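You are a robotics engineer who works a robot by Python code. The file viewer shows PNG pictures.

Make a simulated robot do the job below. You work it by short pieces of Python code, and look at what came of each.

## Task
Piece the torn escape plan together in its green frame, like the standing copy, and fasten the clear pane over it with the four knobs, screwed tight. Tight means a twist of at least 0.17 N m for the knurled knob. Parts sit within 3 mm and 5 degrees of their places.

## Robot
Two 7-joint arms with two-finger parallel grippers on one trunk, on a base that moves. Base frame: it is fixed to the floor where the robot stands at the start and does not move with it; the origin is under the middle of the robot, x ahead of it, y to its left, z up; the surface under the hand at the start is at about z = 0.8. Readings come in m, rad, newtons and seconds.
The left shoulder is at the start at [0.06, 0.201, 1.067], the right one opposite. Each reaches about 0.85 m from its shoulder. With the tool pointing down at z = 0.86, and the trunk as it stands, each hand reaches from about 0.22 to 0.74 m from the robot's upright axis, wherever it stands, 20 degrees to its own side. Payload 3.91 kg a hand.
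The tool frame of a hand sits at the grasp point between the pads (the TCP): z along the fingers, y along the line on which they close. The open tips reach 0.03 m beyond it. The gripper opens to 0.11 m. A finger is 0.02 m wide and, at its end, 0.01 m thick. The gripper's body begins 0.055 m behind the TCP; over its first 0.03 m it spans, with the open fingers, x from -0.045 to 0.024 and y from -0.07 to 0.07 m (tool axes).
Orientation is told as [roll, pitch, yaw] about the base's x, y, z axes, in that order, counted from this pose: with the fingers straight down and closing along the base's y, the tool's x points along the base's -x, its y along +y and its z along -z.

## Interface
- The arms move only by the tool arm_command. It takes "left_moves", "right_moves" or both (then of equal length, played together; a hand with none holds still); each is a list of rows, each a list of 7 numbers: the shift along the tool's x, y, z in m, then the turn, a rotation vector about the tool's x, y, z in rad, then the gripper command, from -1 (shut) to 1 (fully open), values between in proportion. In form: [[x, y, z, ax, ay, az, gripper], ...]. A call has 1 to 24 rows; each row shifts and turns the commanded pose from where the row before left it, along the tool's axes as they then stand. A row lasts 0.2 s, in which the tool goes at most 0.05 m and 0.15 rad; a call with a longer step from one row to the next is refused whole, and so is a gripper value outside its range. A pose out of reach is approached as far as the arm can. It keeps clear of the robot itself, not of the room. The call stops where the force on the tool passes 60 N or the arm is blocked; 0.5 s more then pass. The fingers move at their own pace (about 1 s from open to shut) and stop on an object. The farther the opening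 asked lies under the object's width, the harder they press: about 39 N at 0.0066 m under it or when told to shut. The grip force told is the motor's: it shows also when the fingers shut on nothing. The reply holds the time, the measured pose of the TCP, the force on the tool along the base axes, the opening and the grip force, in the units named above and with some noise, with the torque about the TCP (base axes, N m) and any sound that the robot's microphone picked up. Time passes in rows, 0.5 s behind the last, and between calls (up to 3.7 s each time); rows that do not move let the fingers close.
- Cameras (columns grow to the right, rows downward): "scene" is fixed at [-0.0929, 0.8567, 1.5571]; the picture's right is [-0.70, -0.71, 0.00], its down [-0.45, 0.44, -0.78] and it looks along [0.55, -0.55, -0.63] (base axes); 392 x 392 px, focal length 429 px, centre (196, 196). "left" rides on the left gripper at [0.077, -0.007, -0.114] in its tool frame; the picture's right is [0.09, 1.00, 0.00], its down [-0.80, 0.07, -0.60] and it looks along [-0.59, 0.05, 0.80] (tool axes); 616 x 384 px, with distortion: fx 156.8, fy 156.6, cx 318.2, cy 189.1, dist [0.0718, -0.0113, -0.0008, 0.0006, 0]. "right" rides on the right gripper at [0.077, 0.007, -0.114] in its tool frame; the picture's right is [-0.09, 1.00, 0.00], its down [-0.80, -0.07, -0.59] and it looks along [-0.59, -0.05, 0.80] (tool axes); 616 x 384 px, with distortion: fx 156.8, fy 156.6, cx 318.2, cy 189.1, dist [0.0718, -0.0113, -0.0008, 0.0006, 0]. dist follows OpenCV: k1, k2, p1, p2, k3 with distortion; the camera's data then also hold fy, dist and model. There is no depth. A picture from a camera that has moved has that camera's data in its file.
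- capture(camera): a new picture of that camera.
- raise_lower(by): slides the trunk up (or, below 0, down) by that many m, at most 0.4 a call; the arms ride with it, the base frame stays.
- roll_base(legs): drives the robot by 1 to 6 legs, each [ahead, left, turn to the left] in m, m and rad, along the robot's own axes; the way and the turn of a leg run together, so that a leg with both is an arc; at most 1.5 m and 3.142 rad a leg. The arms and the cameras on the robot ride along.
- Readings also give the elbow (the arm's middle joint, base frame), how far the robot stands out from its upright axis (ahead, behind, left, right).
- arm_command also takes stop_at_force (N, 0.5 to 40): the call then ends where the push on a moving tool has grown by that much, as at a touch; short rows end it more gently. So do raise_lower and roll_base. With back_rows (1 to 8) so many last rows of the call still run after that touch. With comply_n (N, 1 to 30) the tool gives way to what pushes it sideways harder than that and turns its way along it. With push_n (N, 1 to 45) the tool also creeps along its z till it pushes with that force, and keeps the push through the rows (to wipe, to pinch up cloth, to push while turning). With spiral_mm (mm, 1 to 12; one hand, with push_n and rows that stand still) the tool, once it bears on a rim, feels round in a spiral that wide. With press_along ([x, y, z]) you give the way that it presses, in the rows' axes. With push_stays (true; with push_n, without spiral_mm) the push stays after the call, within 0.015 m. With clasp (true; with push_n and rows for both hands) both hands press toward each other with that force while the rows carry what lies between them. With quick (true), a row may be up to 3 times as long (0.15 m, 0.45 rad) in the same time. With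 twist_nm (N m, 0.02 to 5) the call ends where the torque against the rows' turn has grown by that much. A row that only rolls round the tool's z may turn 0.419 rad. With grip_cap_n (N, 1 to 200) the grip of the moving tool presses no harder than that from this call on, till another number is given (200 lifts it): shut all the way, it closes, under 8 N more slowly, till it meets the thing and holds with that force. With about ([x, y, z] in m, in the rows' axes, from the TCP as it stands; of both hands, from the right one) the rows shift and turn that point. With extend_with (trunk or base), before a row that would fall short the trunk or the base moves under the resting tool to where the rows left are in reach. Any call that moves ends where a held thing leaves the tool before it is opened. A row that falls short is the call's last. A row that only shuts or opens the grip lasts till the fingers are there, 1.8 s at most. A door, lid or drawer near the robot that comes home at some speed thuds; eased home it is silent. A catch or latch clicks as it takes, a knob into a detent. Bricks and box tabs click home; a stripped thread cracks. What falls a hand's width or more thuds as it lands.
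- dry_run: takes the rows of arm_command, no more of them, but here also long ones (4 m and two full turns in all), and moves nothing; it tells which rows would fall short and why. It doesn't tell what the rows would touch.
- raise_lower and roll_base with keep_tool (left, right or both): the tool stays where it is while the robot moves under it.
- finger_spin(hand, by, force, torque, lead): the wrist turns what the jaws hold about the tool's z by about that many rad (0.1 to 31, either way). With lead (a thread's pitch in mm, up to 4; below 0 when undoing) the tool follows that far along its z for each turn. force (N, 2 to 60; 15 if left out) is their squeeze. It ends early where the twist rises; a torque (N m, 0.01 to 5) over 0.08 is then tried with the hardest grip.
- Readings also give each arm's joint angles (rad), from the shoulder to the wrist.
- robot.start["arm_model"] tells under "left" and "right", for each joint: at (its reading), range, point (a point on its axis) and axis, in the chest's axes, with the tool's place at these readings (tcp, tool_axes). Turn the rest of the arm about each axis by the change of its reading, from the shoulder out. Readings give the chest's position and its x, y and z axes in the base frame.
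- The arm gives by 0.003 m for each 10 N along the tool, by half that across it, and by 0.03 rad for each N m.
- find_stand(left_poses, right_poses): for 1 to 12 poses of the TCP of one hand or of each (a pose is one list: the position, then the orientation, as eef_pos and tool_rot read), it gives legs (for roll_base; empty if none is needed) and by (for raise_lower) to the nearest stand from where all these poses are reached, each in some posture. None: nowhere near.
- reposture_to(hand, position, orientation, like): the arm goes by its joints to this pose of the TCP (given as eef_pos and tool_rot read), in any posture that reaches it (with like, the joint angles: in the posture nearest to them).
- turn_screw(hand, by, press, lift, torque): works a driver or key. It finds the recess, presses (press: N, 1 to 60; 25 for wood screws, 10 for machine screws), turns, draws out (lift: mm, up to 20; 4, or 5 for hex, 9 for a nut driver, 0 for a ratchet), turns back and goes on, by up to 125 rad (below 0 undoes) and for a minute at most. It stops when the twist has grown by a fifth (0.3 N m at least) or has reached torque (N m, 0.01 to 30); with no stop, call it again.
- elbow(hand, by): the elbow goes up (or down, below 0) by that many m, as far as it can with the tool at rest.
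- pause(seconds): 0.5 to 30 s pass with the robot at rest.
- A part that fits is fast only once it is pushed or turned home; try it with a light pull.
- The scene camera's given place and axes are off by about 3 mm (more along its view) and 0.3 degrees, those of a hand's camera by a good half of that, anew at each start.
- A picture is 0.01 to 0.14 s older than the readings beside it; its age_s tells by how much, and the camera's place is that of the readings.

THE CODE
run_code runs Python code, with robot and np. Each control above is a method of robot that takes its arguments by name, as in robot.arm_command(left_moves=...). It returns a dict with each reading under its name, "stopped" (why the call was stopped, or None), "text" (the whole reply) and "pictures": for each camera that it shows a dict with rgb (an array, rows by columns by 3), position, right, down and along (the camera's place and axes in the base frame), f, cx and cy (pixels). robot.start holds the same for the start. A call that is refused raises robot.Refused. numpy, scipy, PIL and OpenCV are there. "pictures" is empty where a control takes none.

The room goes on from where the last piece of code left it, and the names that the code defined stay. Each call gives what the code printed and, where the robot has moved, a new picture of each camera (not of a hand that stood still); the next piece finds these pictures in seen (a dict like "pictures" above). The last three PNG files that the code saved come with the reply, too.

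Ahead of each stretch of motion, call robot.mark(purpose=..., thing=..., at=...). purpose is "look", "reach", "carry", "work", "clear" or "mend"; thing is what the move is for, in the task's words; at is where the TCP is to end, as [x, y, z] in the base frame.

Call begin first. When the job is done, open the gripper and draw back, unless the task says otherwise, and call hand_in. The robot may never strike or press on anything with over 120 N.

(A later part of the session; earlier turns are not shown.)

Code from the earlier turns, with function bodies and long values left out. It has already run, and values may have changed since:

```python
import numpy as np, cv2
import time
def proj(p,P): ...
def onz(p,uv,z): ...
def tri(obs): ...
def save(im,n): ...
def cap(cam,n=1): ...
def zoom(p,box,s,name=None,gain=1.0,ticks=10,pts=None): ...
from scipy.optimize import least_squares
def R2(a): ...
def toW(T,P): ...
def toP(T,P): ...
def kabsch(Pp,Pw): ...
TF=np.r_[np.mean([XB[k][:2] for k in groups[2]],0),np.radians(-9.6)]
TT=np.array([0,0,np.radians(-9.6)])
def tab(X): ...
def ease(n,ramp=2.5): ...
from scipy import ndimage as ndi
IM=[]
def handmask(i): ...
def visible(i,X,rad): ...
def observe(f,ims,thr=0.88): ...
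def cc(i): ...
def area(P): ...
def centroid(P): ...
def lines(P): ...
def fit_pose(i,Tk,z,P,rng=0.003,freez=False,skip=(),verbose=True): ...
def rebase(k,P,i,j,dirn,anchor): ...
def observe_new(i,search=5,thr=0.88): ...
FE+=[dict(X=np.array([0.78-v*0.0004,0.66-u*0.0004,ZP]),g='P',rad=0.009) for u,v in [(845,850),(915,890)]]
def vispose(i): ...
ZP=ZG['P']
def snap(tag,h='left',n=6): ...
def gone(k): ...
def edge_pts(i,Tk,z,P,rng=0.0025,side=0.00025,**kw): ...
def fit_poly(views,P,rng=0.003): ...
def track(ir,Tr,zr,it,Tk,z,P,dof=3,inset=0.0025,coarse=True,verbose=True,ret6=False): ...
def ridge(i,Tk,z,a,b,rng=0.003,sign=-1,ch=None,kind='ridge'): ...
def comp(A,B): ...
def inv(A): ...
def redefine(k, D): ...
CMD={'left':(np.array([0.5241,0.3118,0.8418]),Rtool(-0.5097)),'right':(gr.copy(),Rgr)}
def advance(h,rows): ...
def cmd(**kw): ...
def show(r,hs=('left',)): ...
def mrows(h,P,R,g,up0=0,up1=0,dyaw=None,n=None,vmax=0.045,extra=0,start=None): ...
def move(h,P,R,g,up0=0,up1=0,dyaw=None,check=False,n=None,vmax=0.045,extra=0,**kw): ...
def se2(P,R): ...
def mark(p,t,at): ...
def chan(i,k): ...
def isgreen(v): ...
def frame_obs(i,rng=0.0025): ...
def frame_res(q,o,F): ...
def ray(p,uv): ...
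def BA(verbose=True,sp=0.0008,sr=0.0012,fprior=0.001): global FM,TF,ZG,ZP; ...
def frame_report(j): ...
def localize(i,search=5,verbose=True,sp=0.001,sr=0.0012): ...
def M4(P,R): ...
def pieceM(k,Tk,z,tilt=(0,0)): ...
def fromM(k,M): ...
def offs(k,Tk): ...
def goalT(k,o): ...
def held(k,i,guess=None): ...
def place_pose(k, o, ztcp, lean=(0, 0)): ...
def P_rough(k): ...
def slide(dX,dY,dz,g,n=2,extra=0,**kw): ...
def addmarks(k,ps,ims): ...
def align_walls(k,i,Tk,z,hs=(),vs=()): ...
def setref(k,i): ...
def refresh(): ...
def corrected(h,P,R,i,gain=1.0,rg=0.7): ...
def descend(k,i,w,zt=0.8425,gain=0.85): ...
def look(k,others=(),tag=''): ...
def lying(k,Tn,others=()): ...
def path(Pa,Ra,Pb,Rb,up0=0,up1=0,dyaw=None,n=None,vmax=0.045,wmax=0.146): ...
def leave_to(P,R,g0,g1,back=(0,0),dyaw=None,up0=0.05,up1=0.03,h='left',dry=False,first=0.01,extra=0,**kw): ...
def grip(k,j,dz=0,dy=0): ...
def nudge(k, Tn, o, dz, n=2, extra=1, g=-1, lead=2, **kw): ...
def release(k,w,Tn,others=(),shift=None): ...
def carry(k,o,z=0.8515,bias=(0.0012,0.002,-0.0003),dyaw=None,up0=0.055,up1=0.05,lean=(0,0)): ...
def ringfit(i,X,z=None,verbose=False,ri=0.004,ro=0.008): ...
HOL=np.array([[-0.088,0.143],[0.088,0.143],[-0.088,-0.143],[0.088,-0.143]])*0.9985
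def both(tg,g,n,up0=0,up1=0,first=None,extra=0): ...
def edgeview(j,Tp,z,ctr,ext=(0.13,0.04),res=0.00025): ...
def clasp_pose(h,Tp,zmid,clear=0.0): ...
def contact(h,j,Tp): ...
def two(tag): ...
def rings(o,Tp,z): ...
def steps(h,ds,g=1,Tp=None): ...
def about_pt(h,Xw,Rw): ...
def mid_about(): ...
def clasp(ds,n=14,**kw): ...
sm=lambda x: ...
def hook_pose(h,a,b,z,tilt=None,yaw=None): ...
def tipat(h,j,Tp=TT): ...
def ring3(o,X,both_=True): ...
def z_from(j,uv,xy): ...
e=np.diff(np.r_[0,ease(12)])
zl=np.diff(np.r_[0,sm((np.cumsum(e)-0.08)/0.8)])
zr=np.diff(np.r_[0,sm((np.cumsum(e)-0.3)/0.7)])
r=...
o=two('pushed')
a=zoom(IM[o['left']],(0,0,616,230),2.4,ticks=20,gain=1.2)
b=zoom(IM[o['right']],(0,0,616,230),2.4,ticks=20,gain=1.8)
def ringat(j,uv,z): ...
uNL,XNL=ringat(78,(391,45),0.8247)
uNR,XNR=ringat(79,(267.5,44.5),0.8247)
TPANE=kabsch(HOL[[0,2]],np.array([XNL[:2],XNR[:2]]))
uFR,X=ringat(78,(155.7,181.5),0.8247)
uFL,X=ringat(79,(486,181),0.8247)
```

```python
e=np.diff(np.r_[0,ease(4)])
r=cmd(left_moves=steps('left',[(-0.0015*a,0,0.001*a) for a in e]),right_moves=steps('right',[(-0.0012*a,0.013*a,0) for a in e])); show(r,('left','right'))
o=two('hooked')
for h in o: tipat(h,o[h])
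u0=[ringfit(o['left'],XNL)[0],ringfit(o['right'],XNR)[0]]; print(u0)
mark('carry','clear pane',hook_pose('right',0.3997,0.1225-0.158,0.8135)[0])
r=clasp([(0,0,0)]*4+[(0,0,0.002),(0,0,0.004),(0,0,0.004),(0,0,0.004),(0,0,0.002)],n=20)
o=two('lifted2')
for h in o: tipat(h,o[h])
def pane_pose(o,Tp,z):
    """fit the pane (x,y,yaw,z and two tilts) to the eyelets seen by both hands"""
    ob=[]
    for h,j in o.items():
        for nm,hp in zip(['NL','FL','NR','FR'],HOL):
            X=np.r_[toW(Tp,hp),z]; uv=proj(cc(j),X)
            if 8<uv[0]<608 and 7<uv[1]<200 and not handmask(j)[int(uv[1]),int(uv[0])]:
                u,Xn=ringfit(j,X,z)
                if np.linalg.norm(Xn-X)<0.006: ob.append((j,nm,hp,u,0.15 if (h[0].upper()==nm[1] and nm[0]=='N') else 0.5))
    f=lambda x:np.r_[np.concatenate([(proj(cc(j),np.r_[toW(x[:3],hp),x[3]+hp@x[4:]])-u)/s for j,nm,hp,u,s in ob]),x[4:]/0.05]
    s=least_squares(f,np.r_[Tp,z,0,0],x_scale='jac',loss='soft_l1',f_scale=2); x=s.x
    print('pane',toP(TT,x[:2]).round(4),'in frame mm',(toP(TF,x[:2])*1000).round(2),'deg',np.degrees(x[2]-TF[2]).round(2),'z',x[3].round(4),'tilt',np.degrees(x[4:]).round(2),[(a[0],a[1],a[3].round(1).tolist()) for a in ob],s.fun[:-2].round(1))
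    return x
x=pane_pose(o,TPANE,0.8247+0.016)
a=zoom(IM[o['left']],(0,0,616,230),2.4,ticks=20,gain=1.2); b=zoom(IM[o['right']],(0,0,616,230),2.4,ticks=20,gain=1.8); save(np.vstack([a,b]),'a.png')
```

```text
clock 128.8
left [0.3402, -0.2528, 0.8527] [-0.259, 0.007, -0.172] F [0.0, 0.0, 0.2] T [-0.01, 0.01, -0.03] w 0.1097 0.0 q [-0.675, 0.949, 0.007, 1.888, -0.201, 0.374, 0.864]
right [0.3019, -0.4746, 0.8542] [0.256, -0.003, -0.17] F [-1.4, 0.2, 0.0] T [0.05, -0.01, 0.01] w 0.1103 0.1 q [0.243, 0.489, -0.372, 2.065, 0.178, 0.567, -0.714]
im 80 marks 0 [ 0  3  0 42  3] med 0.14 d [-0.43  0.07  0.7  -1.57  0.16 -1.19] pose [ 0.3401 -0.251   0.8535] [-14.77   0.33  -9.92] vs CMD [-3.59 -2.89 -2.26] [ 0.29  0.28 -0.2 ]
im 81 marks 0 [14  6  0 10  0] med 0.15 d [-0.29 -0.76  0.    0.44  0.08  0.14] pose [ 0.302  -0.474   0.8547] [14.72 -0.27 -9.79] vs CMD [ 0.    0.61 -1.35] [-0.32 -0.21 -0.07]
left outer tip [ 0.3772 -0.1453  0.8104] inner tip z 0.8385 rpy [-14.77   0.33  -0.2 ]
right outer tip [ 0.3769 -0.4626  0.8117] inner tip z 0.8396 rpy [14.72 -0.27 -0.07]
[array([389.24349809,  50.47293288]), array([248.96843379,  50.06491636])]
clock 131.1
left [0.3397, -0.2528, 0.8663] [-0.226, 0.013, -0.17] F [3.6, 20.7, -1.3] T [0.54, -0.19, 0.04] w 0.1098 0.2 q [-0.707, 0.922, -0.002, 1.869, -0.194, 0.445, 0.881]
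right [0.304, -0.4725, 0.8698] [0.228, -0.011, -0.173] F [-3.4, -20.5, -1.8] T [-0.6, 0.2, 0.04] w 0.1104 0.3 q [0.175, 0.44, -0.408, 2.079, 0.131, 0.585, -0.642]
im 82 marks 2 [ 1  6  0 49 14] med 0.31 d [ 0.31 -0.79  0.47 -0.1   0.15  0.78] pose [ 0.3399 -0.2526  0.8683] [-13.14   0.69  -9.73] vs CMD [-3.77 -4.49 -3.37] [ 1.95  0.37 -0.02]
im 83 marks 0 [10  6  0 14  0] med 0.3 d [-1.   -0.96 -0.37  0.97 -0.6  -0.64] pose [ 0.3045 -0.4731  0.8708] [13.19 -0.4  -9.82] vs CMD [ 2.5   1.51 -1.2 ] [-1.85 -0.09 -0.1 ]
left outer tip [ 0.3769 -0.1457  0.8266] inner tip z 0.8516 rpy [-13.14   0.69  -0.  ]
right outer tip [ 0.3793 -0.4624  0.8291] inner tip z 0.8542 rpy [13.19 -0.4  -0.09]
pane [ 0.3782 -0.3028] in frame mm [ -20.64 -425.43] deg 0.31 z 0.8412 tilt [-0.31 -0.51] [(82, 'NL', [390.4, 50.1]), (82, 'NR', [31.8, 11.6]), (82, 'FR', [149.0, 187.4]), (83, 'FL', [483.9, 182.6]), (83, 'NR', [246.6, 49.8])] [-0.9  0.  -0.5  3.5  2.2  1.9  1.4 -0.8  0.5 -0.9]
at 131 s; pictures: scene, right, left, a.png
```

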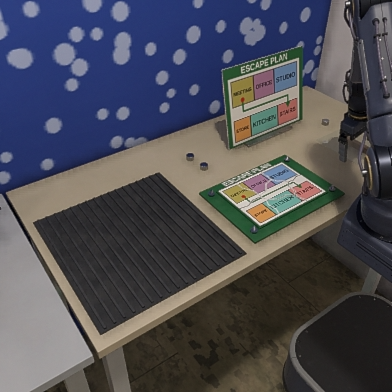

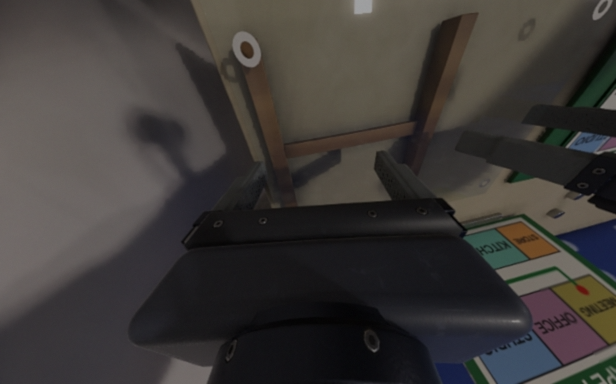

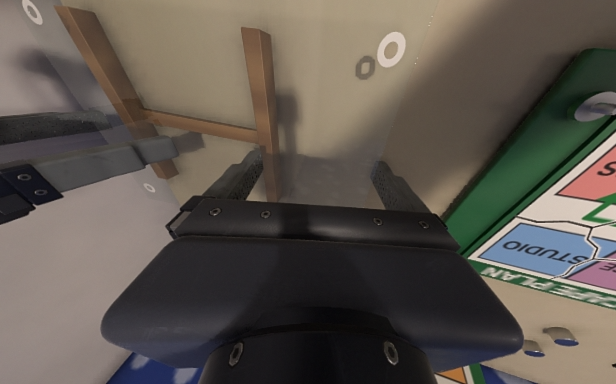

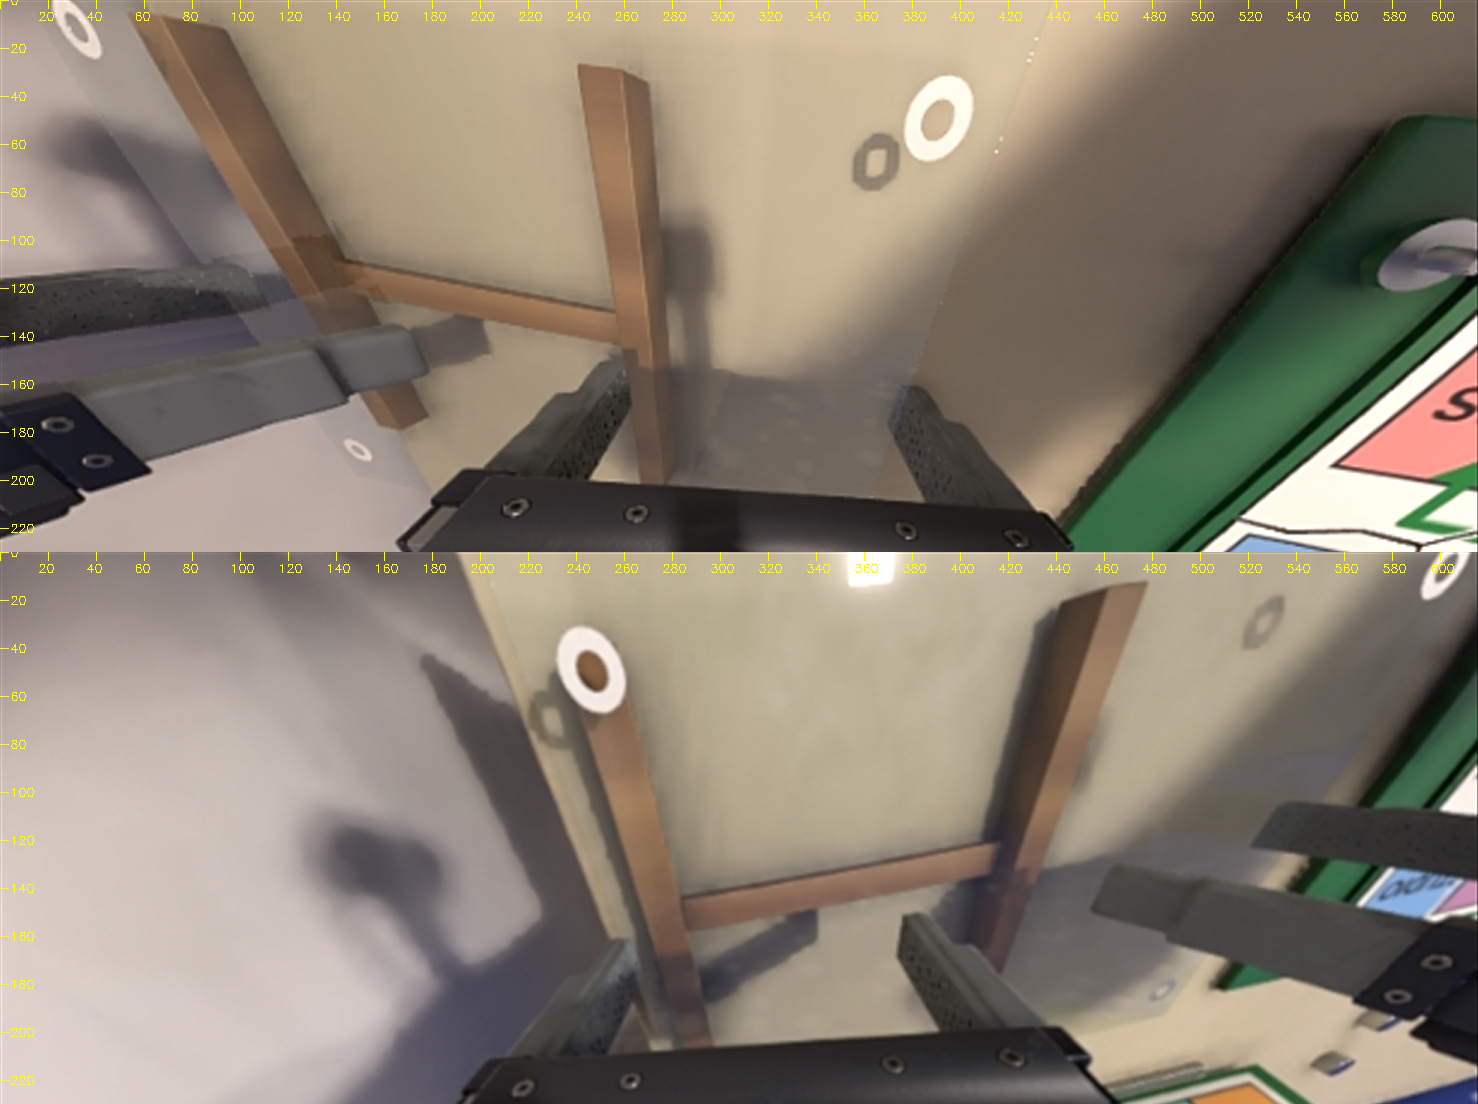

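```python
e=np.diff(np.r_[0,ease(10,3.5)])
r=clasp([(0.005*a,0.10*a,0.007*a) for a in e],n=20); o=two('leg1')
for h in o: tipat(h,o[h])
x=pane_pose(o,np.r_[x[:2]+R2(TF[2])@[0.005,0.10],x[2]],x[3]+0.007)
a=zoom(IM[o['left']],(0,0,616,230),2.4,ticks=20,gain=1.2); b=zoom(IM[o['right']],(0,0,616,230),2.4,ticks=20,gain=1.8); save(np.vstack([a,b]),'a.png')
```

```text
clock 133.6
left [0.3611, -0.1541, 0.8751] [-0.244, 0.008, -0.174] F [1.6, 13.3, -1.2] T [0.35, -0.1, -0.01] w 0.1098 0.4 q [-0.475, 0.738, -0.002, 2.08, -0.243, 0.387, 0.695]
right [0.3243, -0.3731, 0.8764] [0.242, -0.004, -0.174] F [-2.8, -14.0, -3.0] T [-0.38, 0.1, 0.03] w 0.1104 0.4 q [-0.098, 0.464, -0.382, 2.196, 0.141, 0.483, -0.363]
im 84 marks 4 [40  0  0 24 20] med 0.43 d [ 0.01  1.24 -0.63 -0.67  1.44  1.25] pose [ 0.3618 -0.153   0.8769] [-14.13   0.35  -9.85] vs CMD [-3.7  -2.61 -1.79] [ 0.92  0.2  -0.13]
im 85 marks 0 [1 0 0 0 0] med 0.38 d [ 0.11 -0.15 -0.11  0.21 -0.04  0.25] pose [ 0.3237 -0.3748  0.8779] [14.01 -0.26 -9.88] vs CMD [-0.07  2.08 -1.11] [-1.02 -0.09 -0.16]
left outer tip [ 0.3822 -0.0445  0.8344] inner tip z 0.8613 rpy [-14.13   0.35  -0.13]
right outer tip [ 0.3817 -0.3617  0.8355] inner tip z 0.8621 rpy [14.01 -0.26 -0.16]
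pane [ 0.382  -0.2022] in frame mm [ -17.01 -324.81] deg -0.19 z 0.8481 tilt [ 0.12 -0.34] [(84, 'NL', [390.5, 50.0]), (84, 'NR', [41.4, 11.7]), (84, 'FR', [153.3, 184.7]), (85, 'NL', [594.4, 10.5]), (85, 'FL', [481.2, 183.3]), (85, 'NR', [247.8, 50.1])] [-3.8 -0.2 -0.3 -0.   0.1  0.   0.5 -0.5  0.6 -1.3  2.9 -0.5]
at 134 s; pictures: scene, right, left, a.png
```

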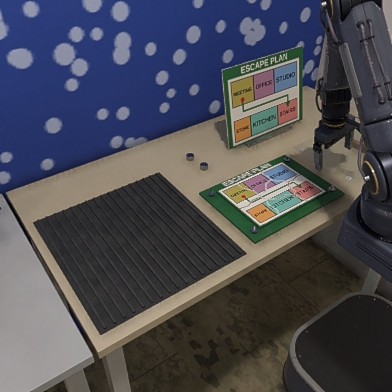

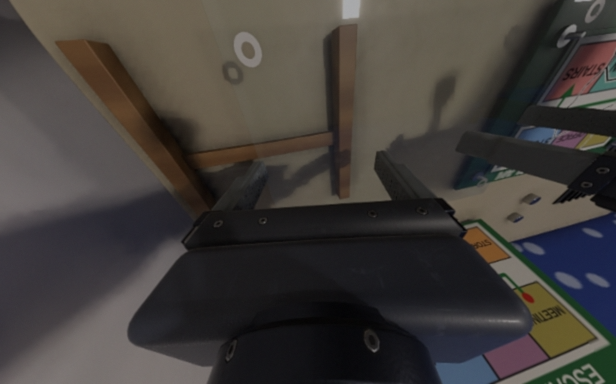

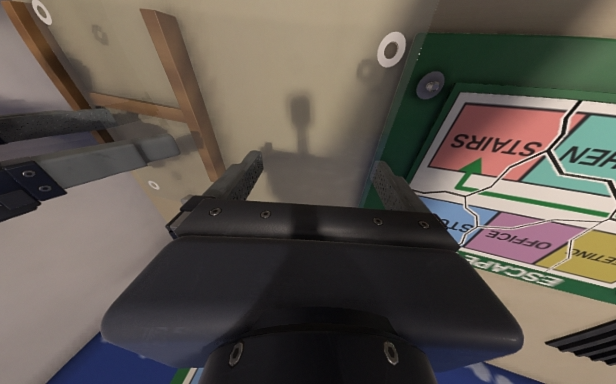

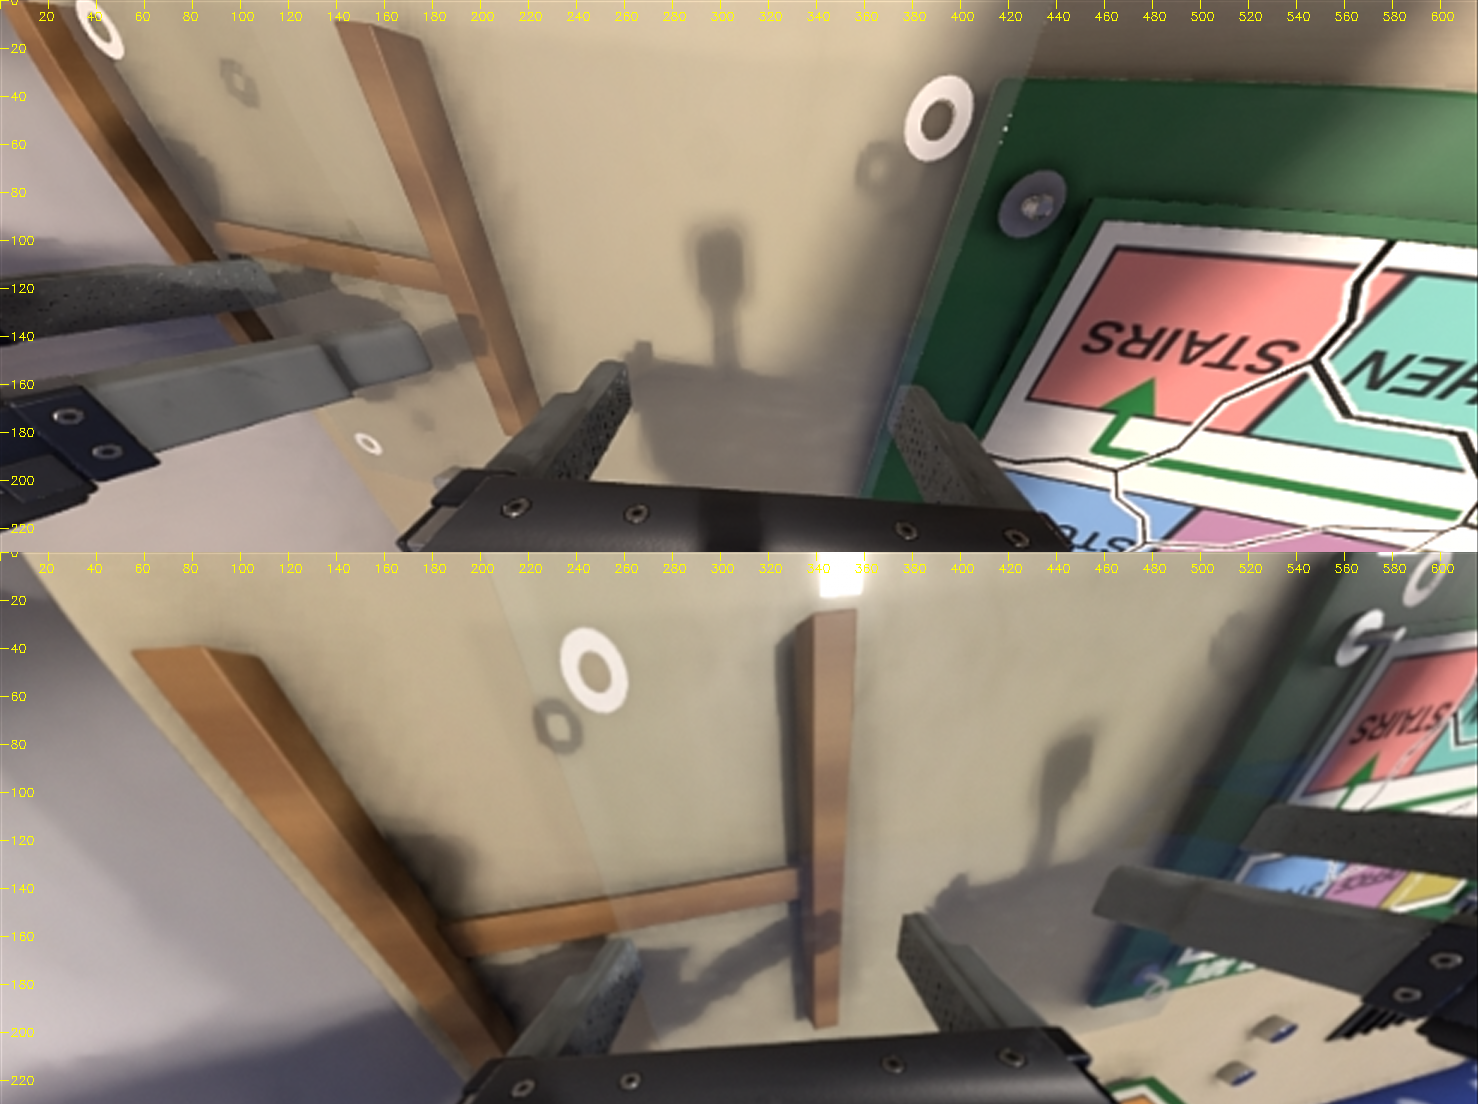

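```python
d=-toP(TF,x[:2]); e=np.diff(np.r_[0,ease(24,3.5)]); ez=np.diff(sm((np.linspace(0,1,25)-0.7)/0.3))
ds=[(d[0]*a,d[1]*a,-0.006*b) for a,b in zip(e,ez)]
tx=robot.dry_run(left_moves=steps('left',ds),right_moves=steps('right',ds))['text']; print(tx)
if 'every row is in reach' in tx:
    r=clasp(ds,n=24); o=two('over studs')
    for h in o: tipat(h,o[h],TF)
    a=zoom(IM[o['left']],(0,0,616,230),2.4,ticks=20,gain=1.2); b=zoom(IM[o['right']],(0,0,616,230),2.4,ticks=20,gain=1.8); save(np.vstack([a,b]),'a.png')
    a=zoom(IM[o['left']],(350,20,425,90),10,gain=1.1); b=zoom(IM[o['right']],(212,20,287,90),10,gain=1.7); save(np.hstack([a,b]),'b.png')
    x=pane_pose(o,TF,x[3]-0.006)
```

```text
every row is in reach
clock 138.8
left [0.4355, 0.1643, 0.873] [-0.242, 0.001, -0.173] F [1.7, 16.5, -0.9] T [0.55, -0.12, -0.03] w 0.1098 0.0 q [0.534, 0.459, 0.082, 1.995, -0.223, 0.653, -0.295]
right [0.3947, -0.0556, 0.8683] [0.237, -0.002, -0.174] F [-2.4, -16.6, -1.5] T [-0.55, 0.12, -0.04] w 0.1104 0.3 q [-0.89, 0.949, -0.298, 1.838, 0.339, 0.469, 0.403]
im 86 marks 0 [44  0  0  0  2] med 0.13 d [-0.2  -0.5   0.2   0.77 -0.25  0.17] pose [0.4365 0.1652 0.8725] [-13.83   0.    -9.83] vs CMD [-0.6  -1.6  -0.21] [ 1.15 -0.19 -0.11]
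im 87 marks 0 [44  0  0  0  7] med 0.19 d [ 0.11 -0.43  0.77  1.55 -1.81 -0.71] pose [ 0.3974 -0.0575  0.8689] [ 13.66  -0.3  -10.1 ] vs CMD [ 1.92  2.15 -4.15] [-1.37 -0.06 -0.38]
left outer tip [0.003  0.1594 0.8302] inner tip z 0.8565 rpy [-13.83   0.    -0.11]
right outer tip [ 0.0018 -0.1593  0.8267] inner tip z 0.8527 rpy [13.66 -0.3  -0.38]
pane [0.4015 0.1215] in frame mm [ 1.74 -1.03] deg -0.88 z 0.8216 tilt [0.31 8.21] [(86, 'NL', [386.9, 50.9]), (87, 'FL', [484.0, 185.7]), (87, 'NR', [251.6, 52.1])] [ 0.1  0.1  0.4 -1.  -0.2  0. ]
at 139 s; pictures: scene, right, left, a.png, b.png
```

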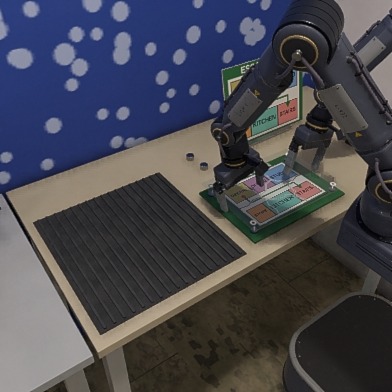

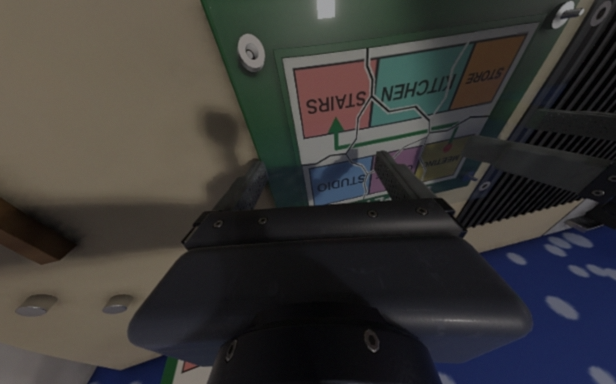

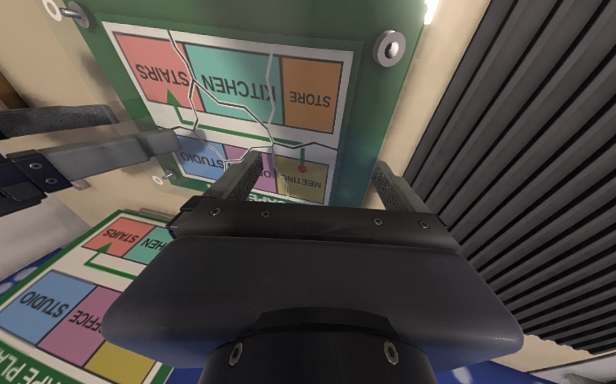

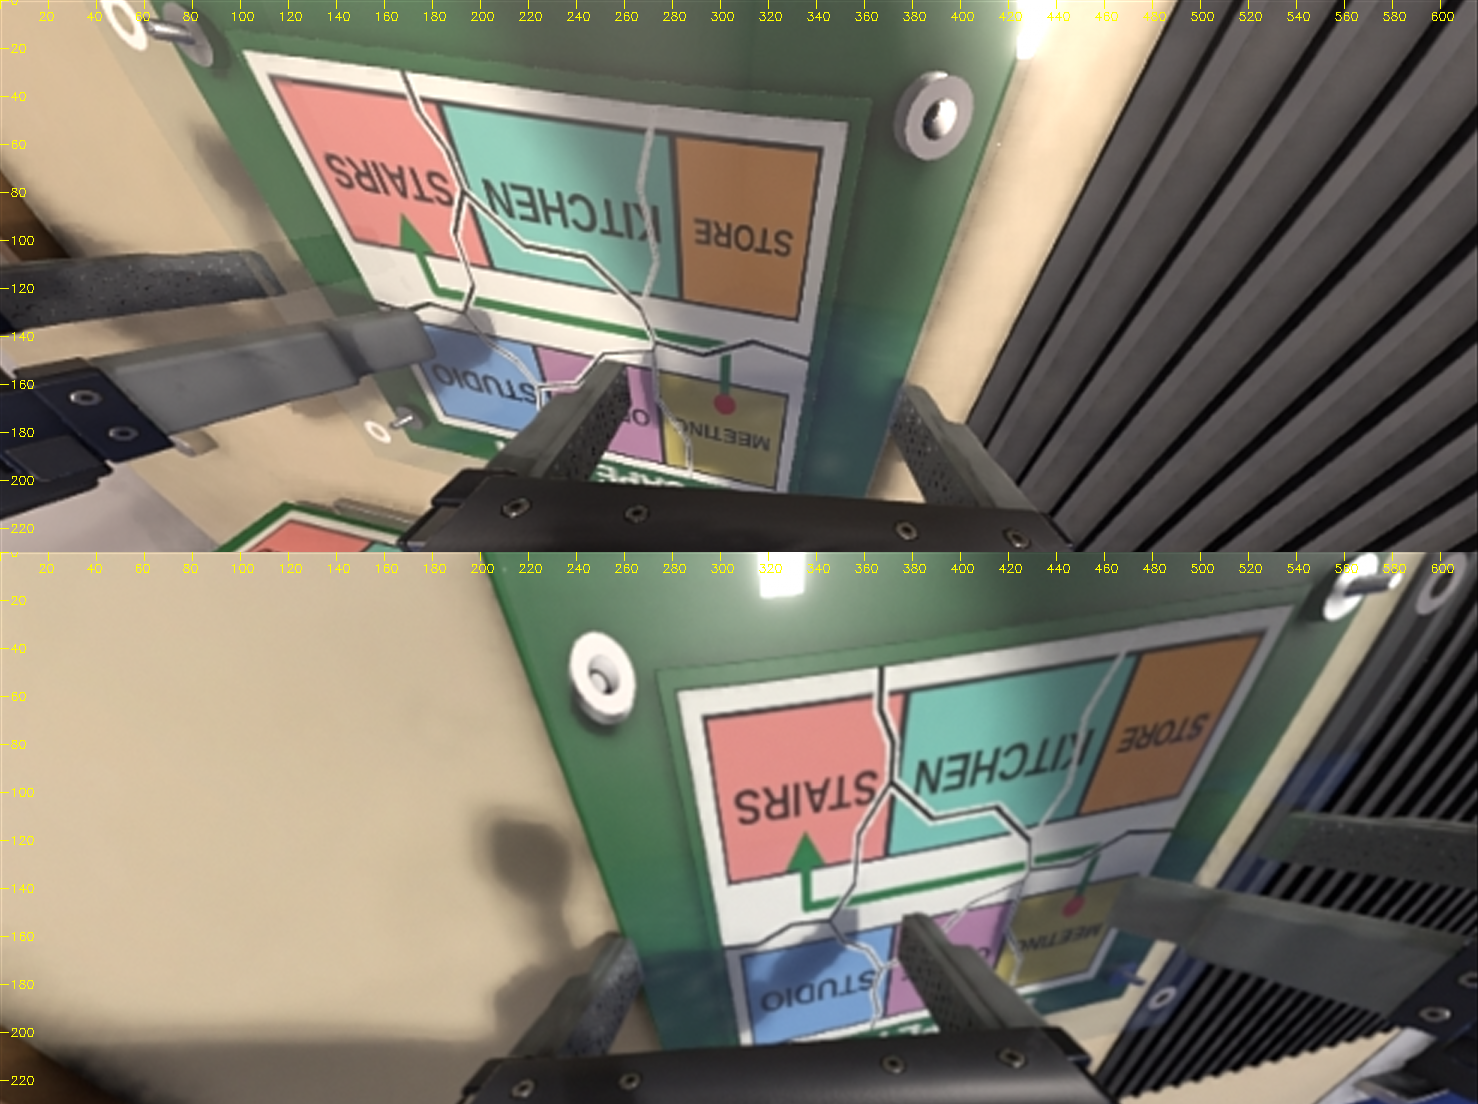

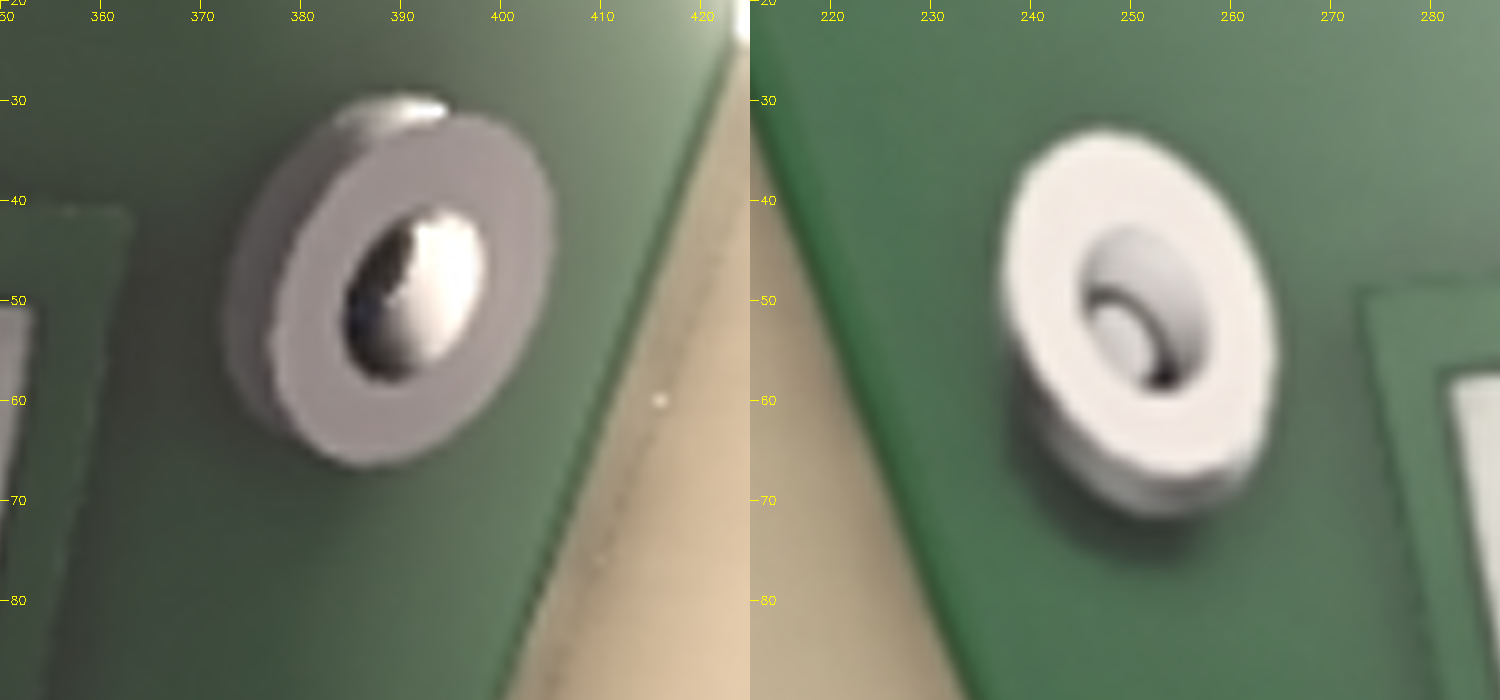

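```python
t=time.time()
ims=[48,51,58,61,62,63,71,72,74,84]
for p in [(-0.05,0.1),(-0.05,0.07),(-0.0217,0.058),(-0.022,0.111),(-0.078,0.111),(-0.078,0.058),(-0.05,0.03),(-0.05,0.005),(-0.05,-0.02),(0.026,0.079),(0.015,0.111)]:
    f=dict(X=np.r_[toW(TF,p),ZP],g='P',rad=0.008); observe(f,ims); FE.append(f)
for p in [(-0.05,-0.052),(-0.05,-0.075),(-0.05,-0.1),(-0.078,-0.111),(-0.022,-0.111),(-0.028,-0.077),(-0.005,-0.077),(-0.078,-0.038),(-0.022,-0.038),(0.015,-0.111)]:
    f=dict(X=np.r_[toW(TF,p),ZP],g='P',rad=0.008); observe(f,ims[3:]); FE.append(f)
print([len(f['obs']) for f in FE[-21:]])
for j in (86,87): localize(j)
BA(False); refresh(); print(time.time()-t)
for j in (86,87): print((IM[j]['d']*1000).round(2))
def circle_edge(j,X,rads,rng=0.0012,verbose=True):
    """centre of concentric round edges on the plane through X (sign of the edge is free)"""
    c=cc(j); X=np.array(X,float)
    for it in range(3):
        Q=[];Rr=[]
        for r0 in rads:
            for a in np.arange(0,6.283,0.1):
                n=np.array([np.cos(a),np.sin(a),0]); ts=r0+np.linspace(-1,1,41)*(rng if it==0 else 0.0007); uv=proj(c,X+ts[:,None]*n)
                if uv.min()<1 or uv[:,0].max()>614 or handmask(j)[uv[:,1].astype(int).clip(0,383),uv[:,0].astype(int)].any(): continue
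                v=np.array([ndi.map_coordinates(chan(j,k),[uv[:,1],uv[:,0]],order=3,prefilter=False) for k in range(3)]); g=np.linalg.norm(np.gradient(v,axis=1),axis=0); k=g.argmax()
                if 1<k<39 and np.ptp(v,axis=1).max()>12: Q.append((X+ts[k]*n)[:2]); Rr.append(r0)
        Q=np.array(Q);Rr=np.array(Rr); s=least_squares(lambda p:(np.linalg.norm(Q-p[:2],axis=1)-Rr*p[2])*1000,[*X[:2],1],loss='cauchy',f_scale=0.1,x_scale='jac'); X[:2]=s.x[:2]
    if verbose: print('  circle',j,len(Q),'scale',s.x[2].round(3),'med',np.median(abs(s.fun)).round(3),proj(c,X).round(1))
    return proj(c,X),X
RUV={('left','NL'):(391.3,49.2),('right','NR'):(250.9,50.6),('left','FR'):(157,180),('right','FL'):(484,185.7)}
def pane_pose(o,z):
    ob=[]
    for (h,nm),uv in RUV.items():
        j=o[h]; X=onz(cc(j),uv,z)[0]; hp=HOL[['NL','FL','NR','FR'].index(nm)]
        u=circle_edge(j,X,(0.004,0.008))[0] if nm[0]=='N' else ringfit(j,X,z)[0]
        if np.linalg.norm(u-uv)<8: RUV[h,nm]=u; ob.append((j,nm,hp,u,0.15 if nm[0]=='N' else 0.25))
    f=lambda x:np.r_[np.concatenate([(proj(cc(j),np.r_[toW(x[:3],hp),x[3]+hp@x[4:]])-u)/s for j,nm,hp,u,s in ob]),x[4:]/0.02]
    s=least_squares(f,np.r_[TF,z,0,0],x_scale='jac'); x=s.x
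    print('pane in frame mm',(toP(TF,x[:2])*1000).round(2),'deg',np.degrees(x[2]-TF[2]).round(2),'z',x[3].round(4),'tilt',np.degrees(x[4:]).round(2),s.fun[:-2].round(1),[a[3].round(1).tolist() for a in ob])
    print(' holes NL FL NR FR',((toP(TF,toW(x[:3],HOL))-HOL)*1000).round(1).tolist()); return x
x=pane_pose(o,0.841)
for h in o: tipat(h,o[h],TF)
```

```text
[5, 6, 7, 5, 5, 6, 7, 6, 7, 5, 5, 6, 7, 7, 7, 7, 7, 7, 5, 7, 5]
im 86 marks 20 [44  0  0  0  2] med 0.25 d [-0.56 -0.66  1.4   0.36 -0.24  0.01] pose [0.4362 0.1653 0.8724] [-13.85  -0.01  -9.76] vs CMD [-0.95 -1.54 -0.35] [ 1.13 -0.2  -0.04]
im 87 marks 20 [45  0  0  0  2] med 0.28 d [-3.25  1.4   1.99 -0.69 -0.36  0.2 ] pose [ 0.3949 -0.0563  0.8696] [ 13.45  -0.23 -10.03] vs CMD [-0.52  3.32 -3.41] [-1.57  0.04 -0.31]
rms 0.432
scene [-2.56  1.62  0.57 -0.    1.18  3.13 -0.01 -0.06  0.34] sd [1.53 1.31 0.62 1.03 1.31 1.26 0.48 0.48 0.94]
left [-1.25 -3.21  0.37  0.26  1.79  0.64  0.15  0.2  -0.75] sd [0.51 0.31 0.35 0.15 0.57 0.79 0.05 0.09 0.71]
right [-3.18  0.46  1.16  0.03  2.05 -0.79  0.22  0.2   0.13] sd [0.79 0.54 0.56 0.42 0.63 0.87 0.09 0.12 0.84]
{'F': 0.8116, 'P': 0.8163} {'x': 0.4147, 'y': 0.0539, 'th': -0.1692, 'zt': 0.804, 'zf': 0.8102, 'zr': 0.8162, 'zs': 0.8169, 'ax': 0.1177, 'ay': 0.1647, 'ix': 0.0855, 'iy': 0.1204, 'rw': 0.0055, 'sx': 0.0879, 'sy': 0.1429, 'rs': 0.009}
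12.771841287612915
[-0.82 -0.7   0.56  0.45 -0.58  0.05]
[-0.7   1.77  1.21 -1.09 -0.31 -0.42]
  circle 86 121 scale 0.991 med 0.073 [390.9  49.8]
  circle 87 121 scale 0.965 med 0.067 [251.5  51.3]
pane in frame mm [0.97 1.34] deg -0.81 z 0.839 tilt [-0.06  1.13] [-0.  -0.   0.  -0.   0.   0.2 -0.  -0. ] [[390.9, 49.8], [251.5, 51.3], [157.3, 179.8], [484.1, 185.7]]
 holes NL FL NR FR [[3.0, 2.6], [3.0, 0.1], [-1.0, 2.6], [-1.1, 0.1]]
left outer tip [0.0026 0.1592 0.8301] inner tip z 0.8565 rpy [-13.87  -0.01  -0.12]
right outer tip [-0.0016 -0.1582  0.8269] inner tip z 0.8527 rpy [13.59 -0.18 -0.38]
at 139 s; pictures: none, as the robot has not moved
```

```python
zoom(IM[86],(0,0,616,384),2,'l.png')
zoom(IM[87],(0,0,616,384),2,'r.png')
p=cap('scene',6)
from PIL import Image
Image.fromarray(np.clip(p['rgb'],0,255).astype(np.uint8)).resize((1176,1176),Image.BICUBIC).save('s.png')
```

```text
at 139 s; pictures: l.png, r.png, s.png
```

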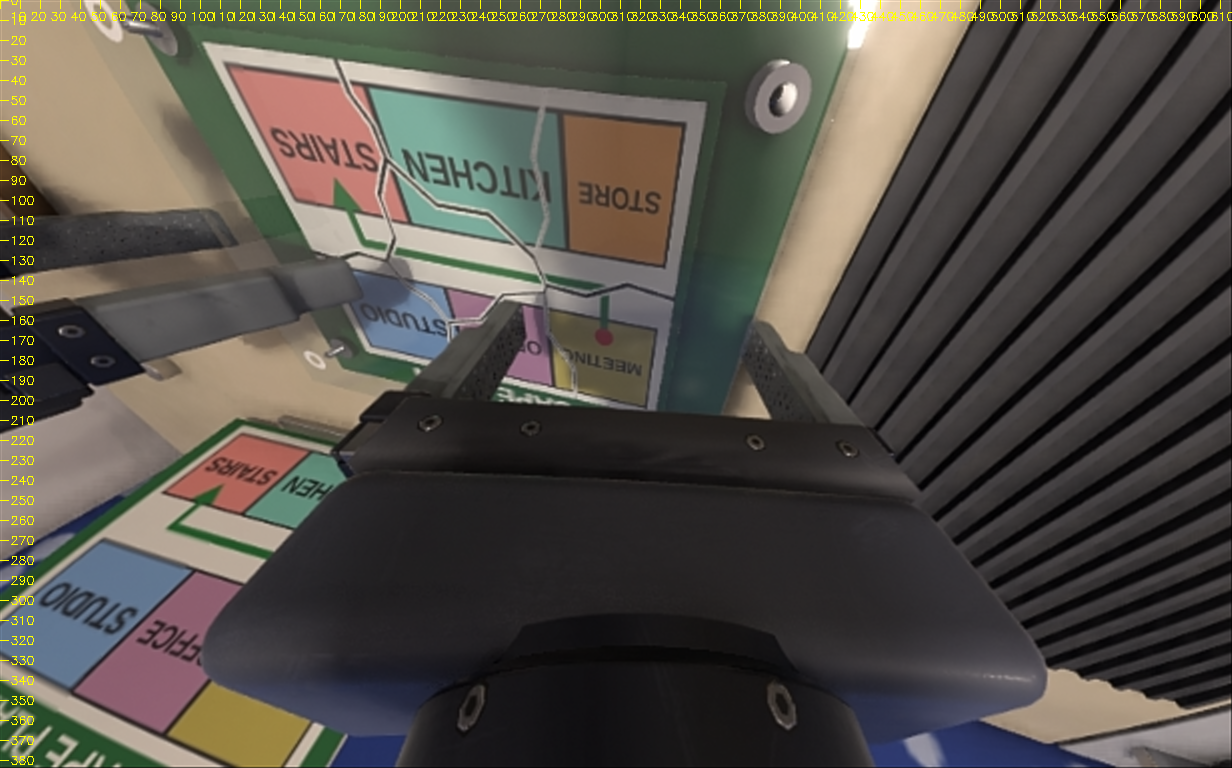

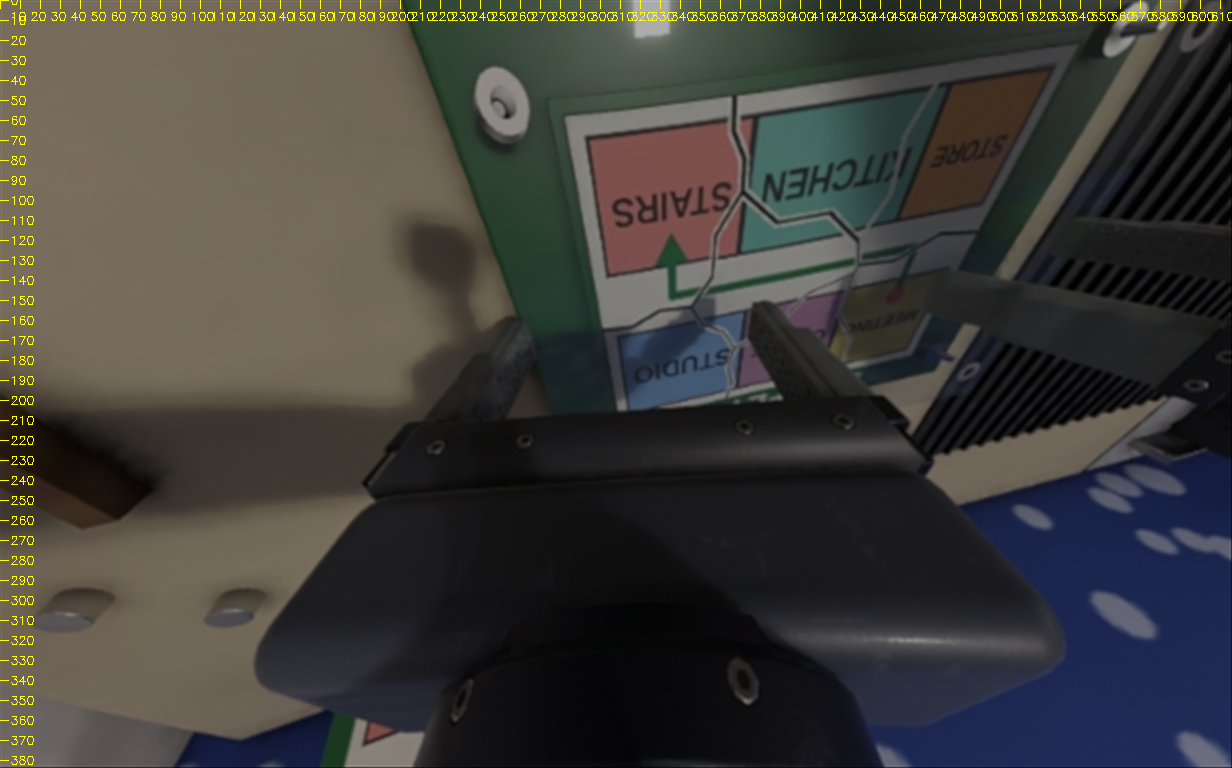

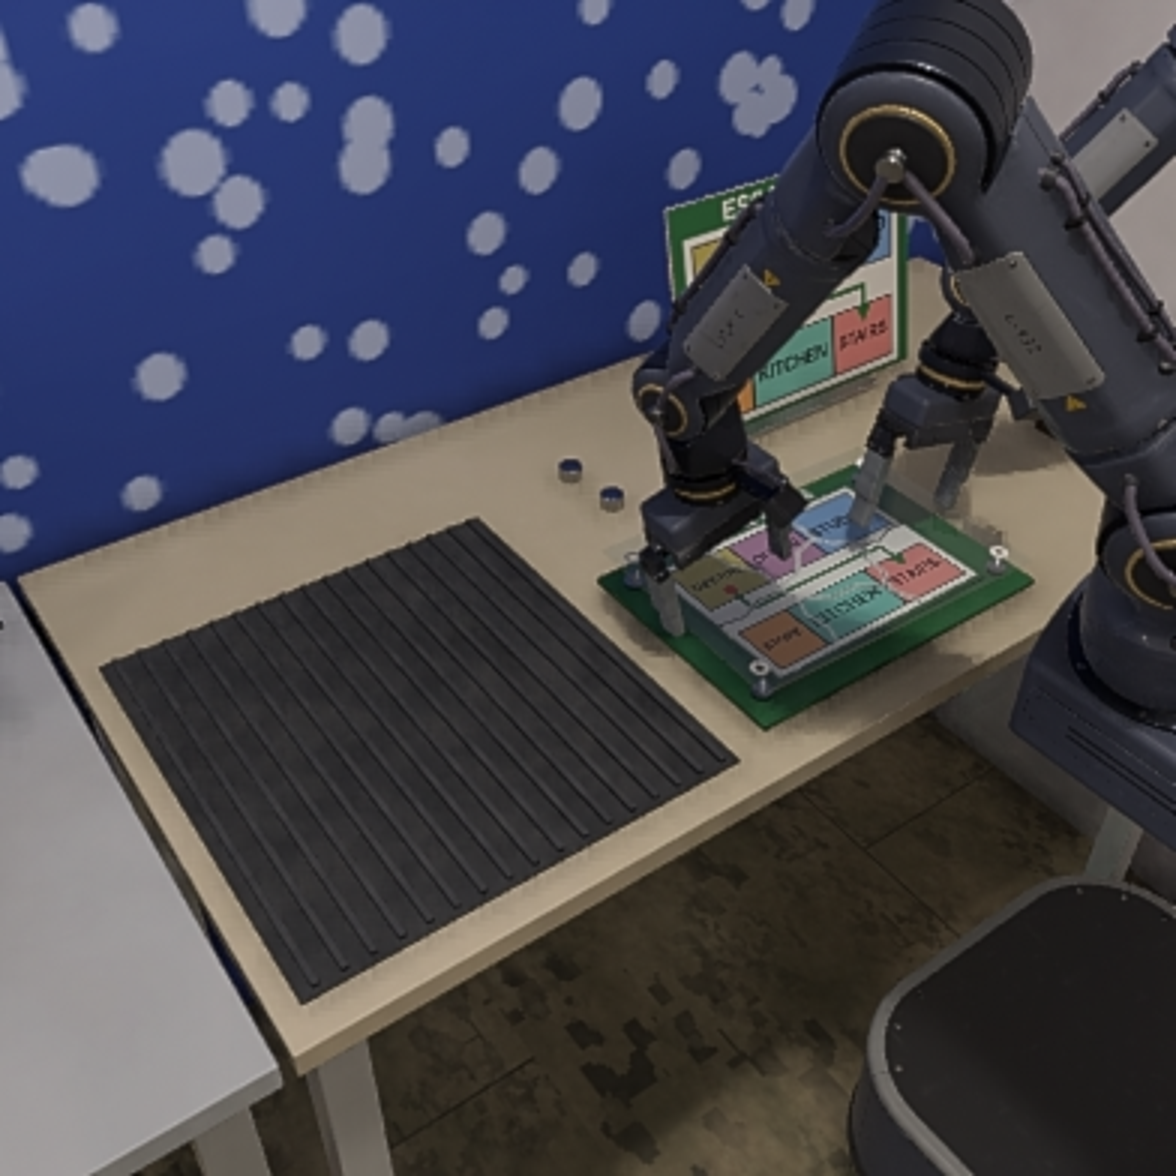

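```python
robot.mark(purpose='carry',thing='clear pane',at=[float(v) for v in (CMD['left'][0]+[-0.003,-0.001,-0.016])])
dl=[(-0.0016,-0.00065,-0.0015)]*2; dr=[(0.0006,-0.00065,0.0)]*2
r=cmd(left_moves=steps('left',dl),right_moves=steps('right',dr),clasp=True,push_n=24,about=mid_about()); show(r,('left','right'))
o=two('align'); x=pane_pose(o,0.839)
for h in o: tipat(h,o[h],TF)
a=zoom(IM[o['left']],(360,20,420,80),10,gain=1.2); b=zoom(IM[o['right']],(222,22,282,82),10,gain=1.5); save(np.hstack([a,b]),'z.png')
```

```text
clock 139.5
left [0.4322, 0.1639, 0.8693] [-0.231, -0.002, -0.169] F [3.8, 22.3, -1.7] T [0.72, -0.12, -0.07] w 0.1098 0.2 q [0.525, 0.459, 0.072, 2.009, -0.234, 0.632, -0.281]
right [0.396, -0.0564, 0.8685] [0.227, -0.002, -0.173] F [-3.9, -22.6, -1.9] T [-0.74, 0.17, 0.03] w 0.1104 0.3 q [-0.895, 0.953, -0.305, 1.829, 0.333, 0.482, 0.41]
im 88 marks 20 [42  0  0  0  2] med 0.2 d [-0.28  0.12  1.73  0.25  0.6  -0.1 ] pose [0.4337 0.1641 0.87  ] [-13.37  -0.2   -9.63] vs CMD [-0.07 -2.02  0.33] [ 1.57 -0.47  0.1 ]
im 89 marks 20 [44  0  0  0  7] med 0.2 d [-0.36  0.4  -0.87  0.51  0.66 -0.09] pose [ 0.3955 -0.0567  0.8691] [ 13.09  -0.03 -10.03] vs CMD [-0.9   4.49 -3.89] [-1.89  0.3  -0.3 ]
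  circle 88 123 scale 0.991 med 0.069 [390.1  49.9]
  circle 89 102 scale 0.974 med 0.092 [250.   50.9]
pane in frame mm [0.21 0.68] deg -0.17 z 0.8382 tilt [0.21 0.48] [ 0.   0.1 -0.1  0.   0.1 -0.2] [[390.1, 49.9], [250.0, 50.9], [486.0, 184.0]]
 holes NL FL NR FR [[0.6, 0.9], [0.6, 0.4], [-0.2, 0.9], [-0.2, 0.4]]
left outer tip [0.0002 0.1584 0.8281] inner tip z 0.8536 rpy [-13.37  -0.2    0.07]
right outer tip [-0.0006 -0.159   0.8274] inner tip z 0.8524 rpy [13.09 -0.03 -0.33]
at 140 s; pictures: scene, z.png
```

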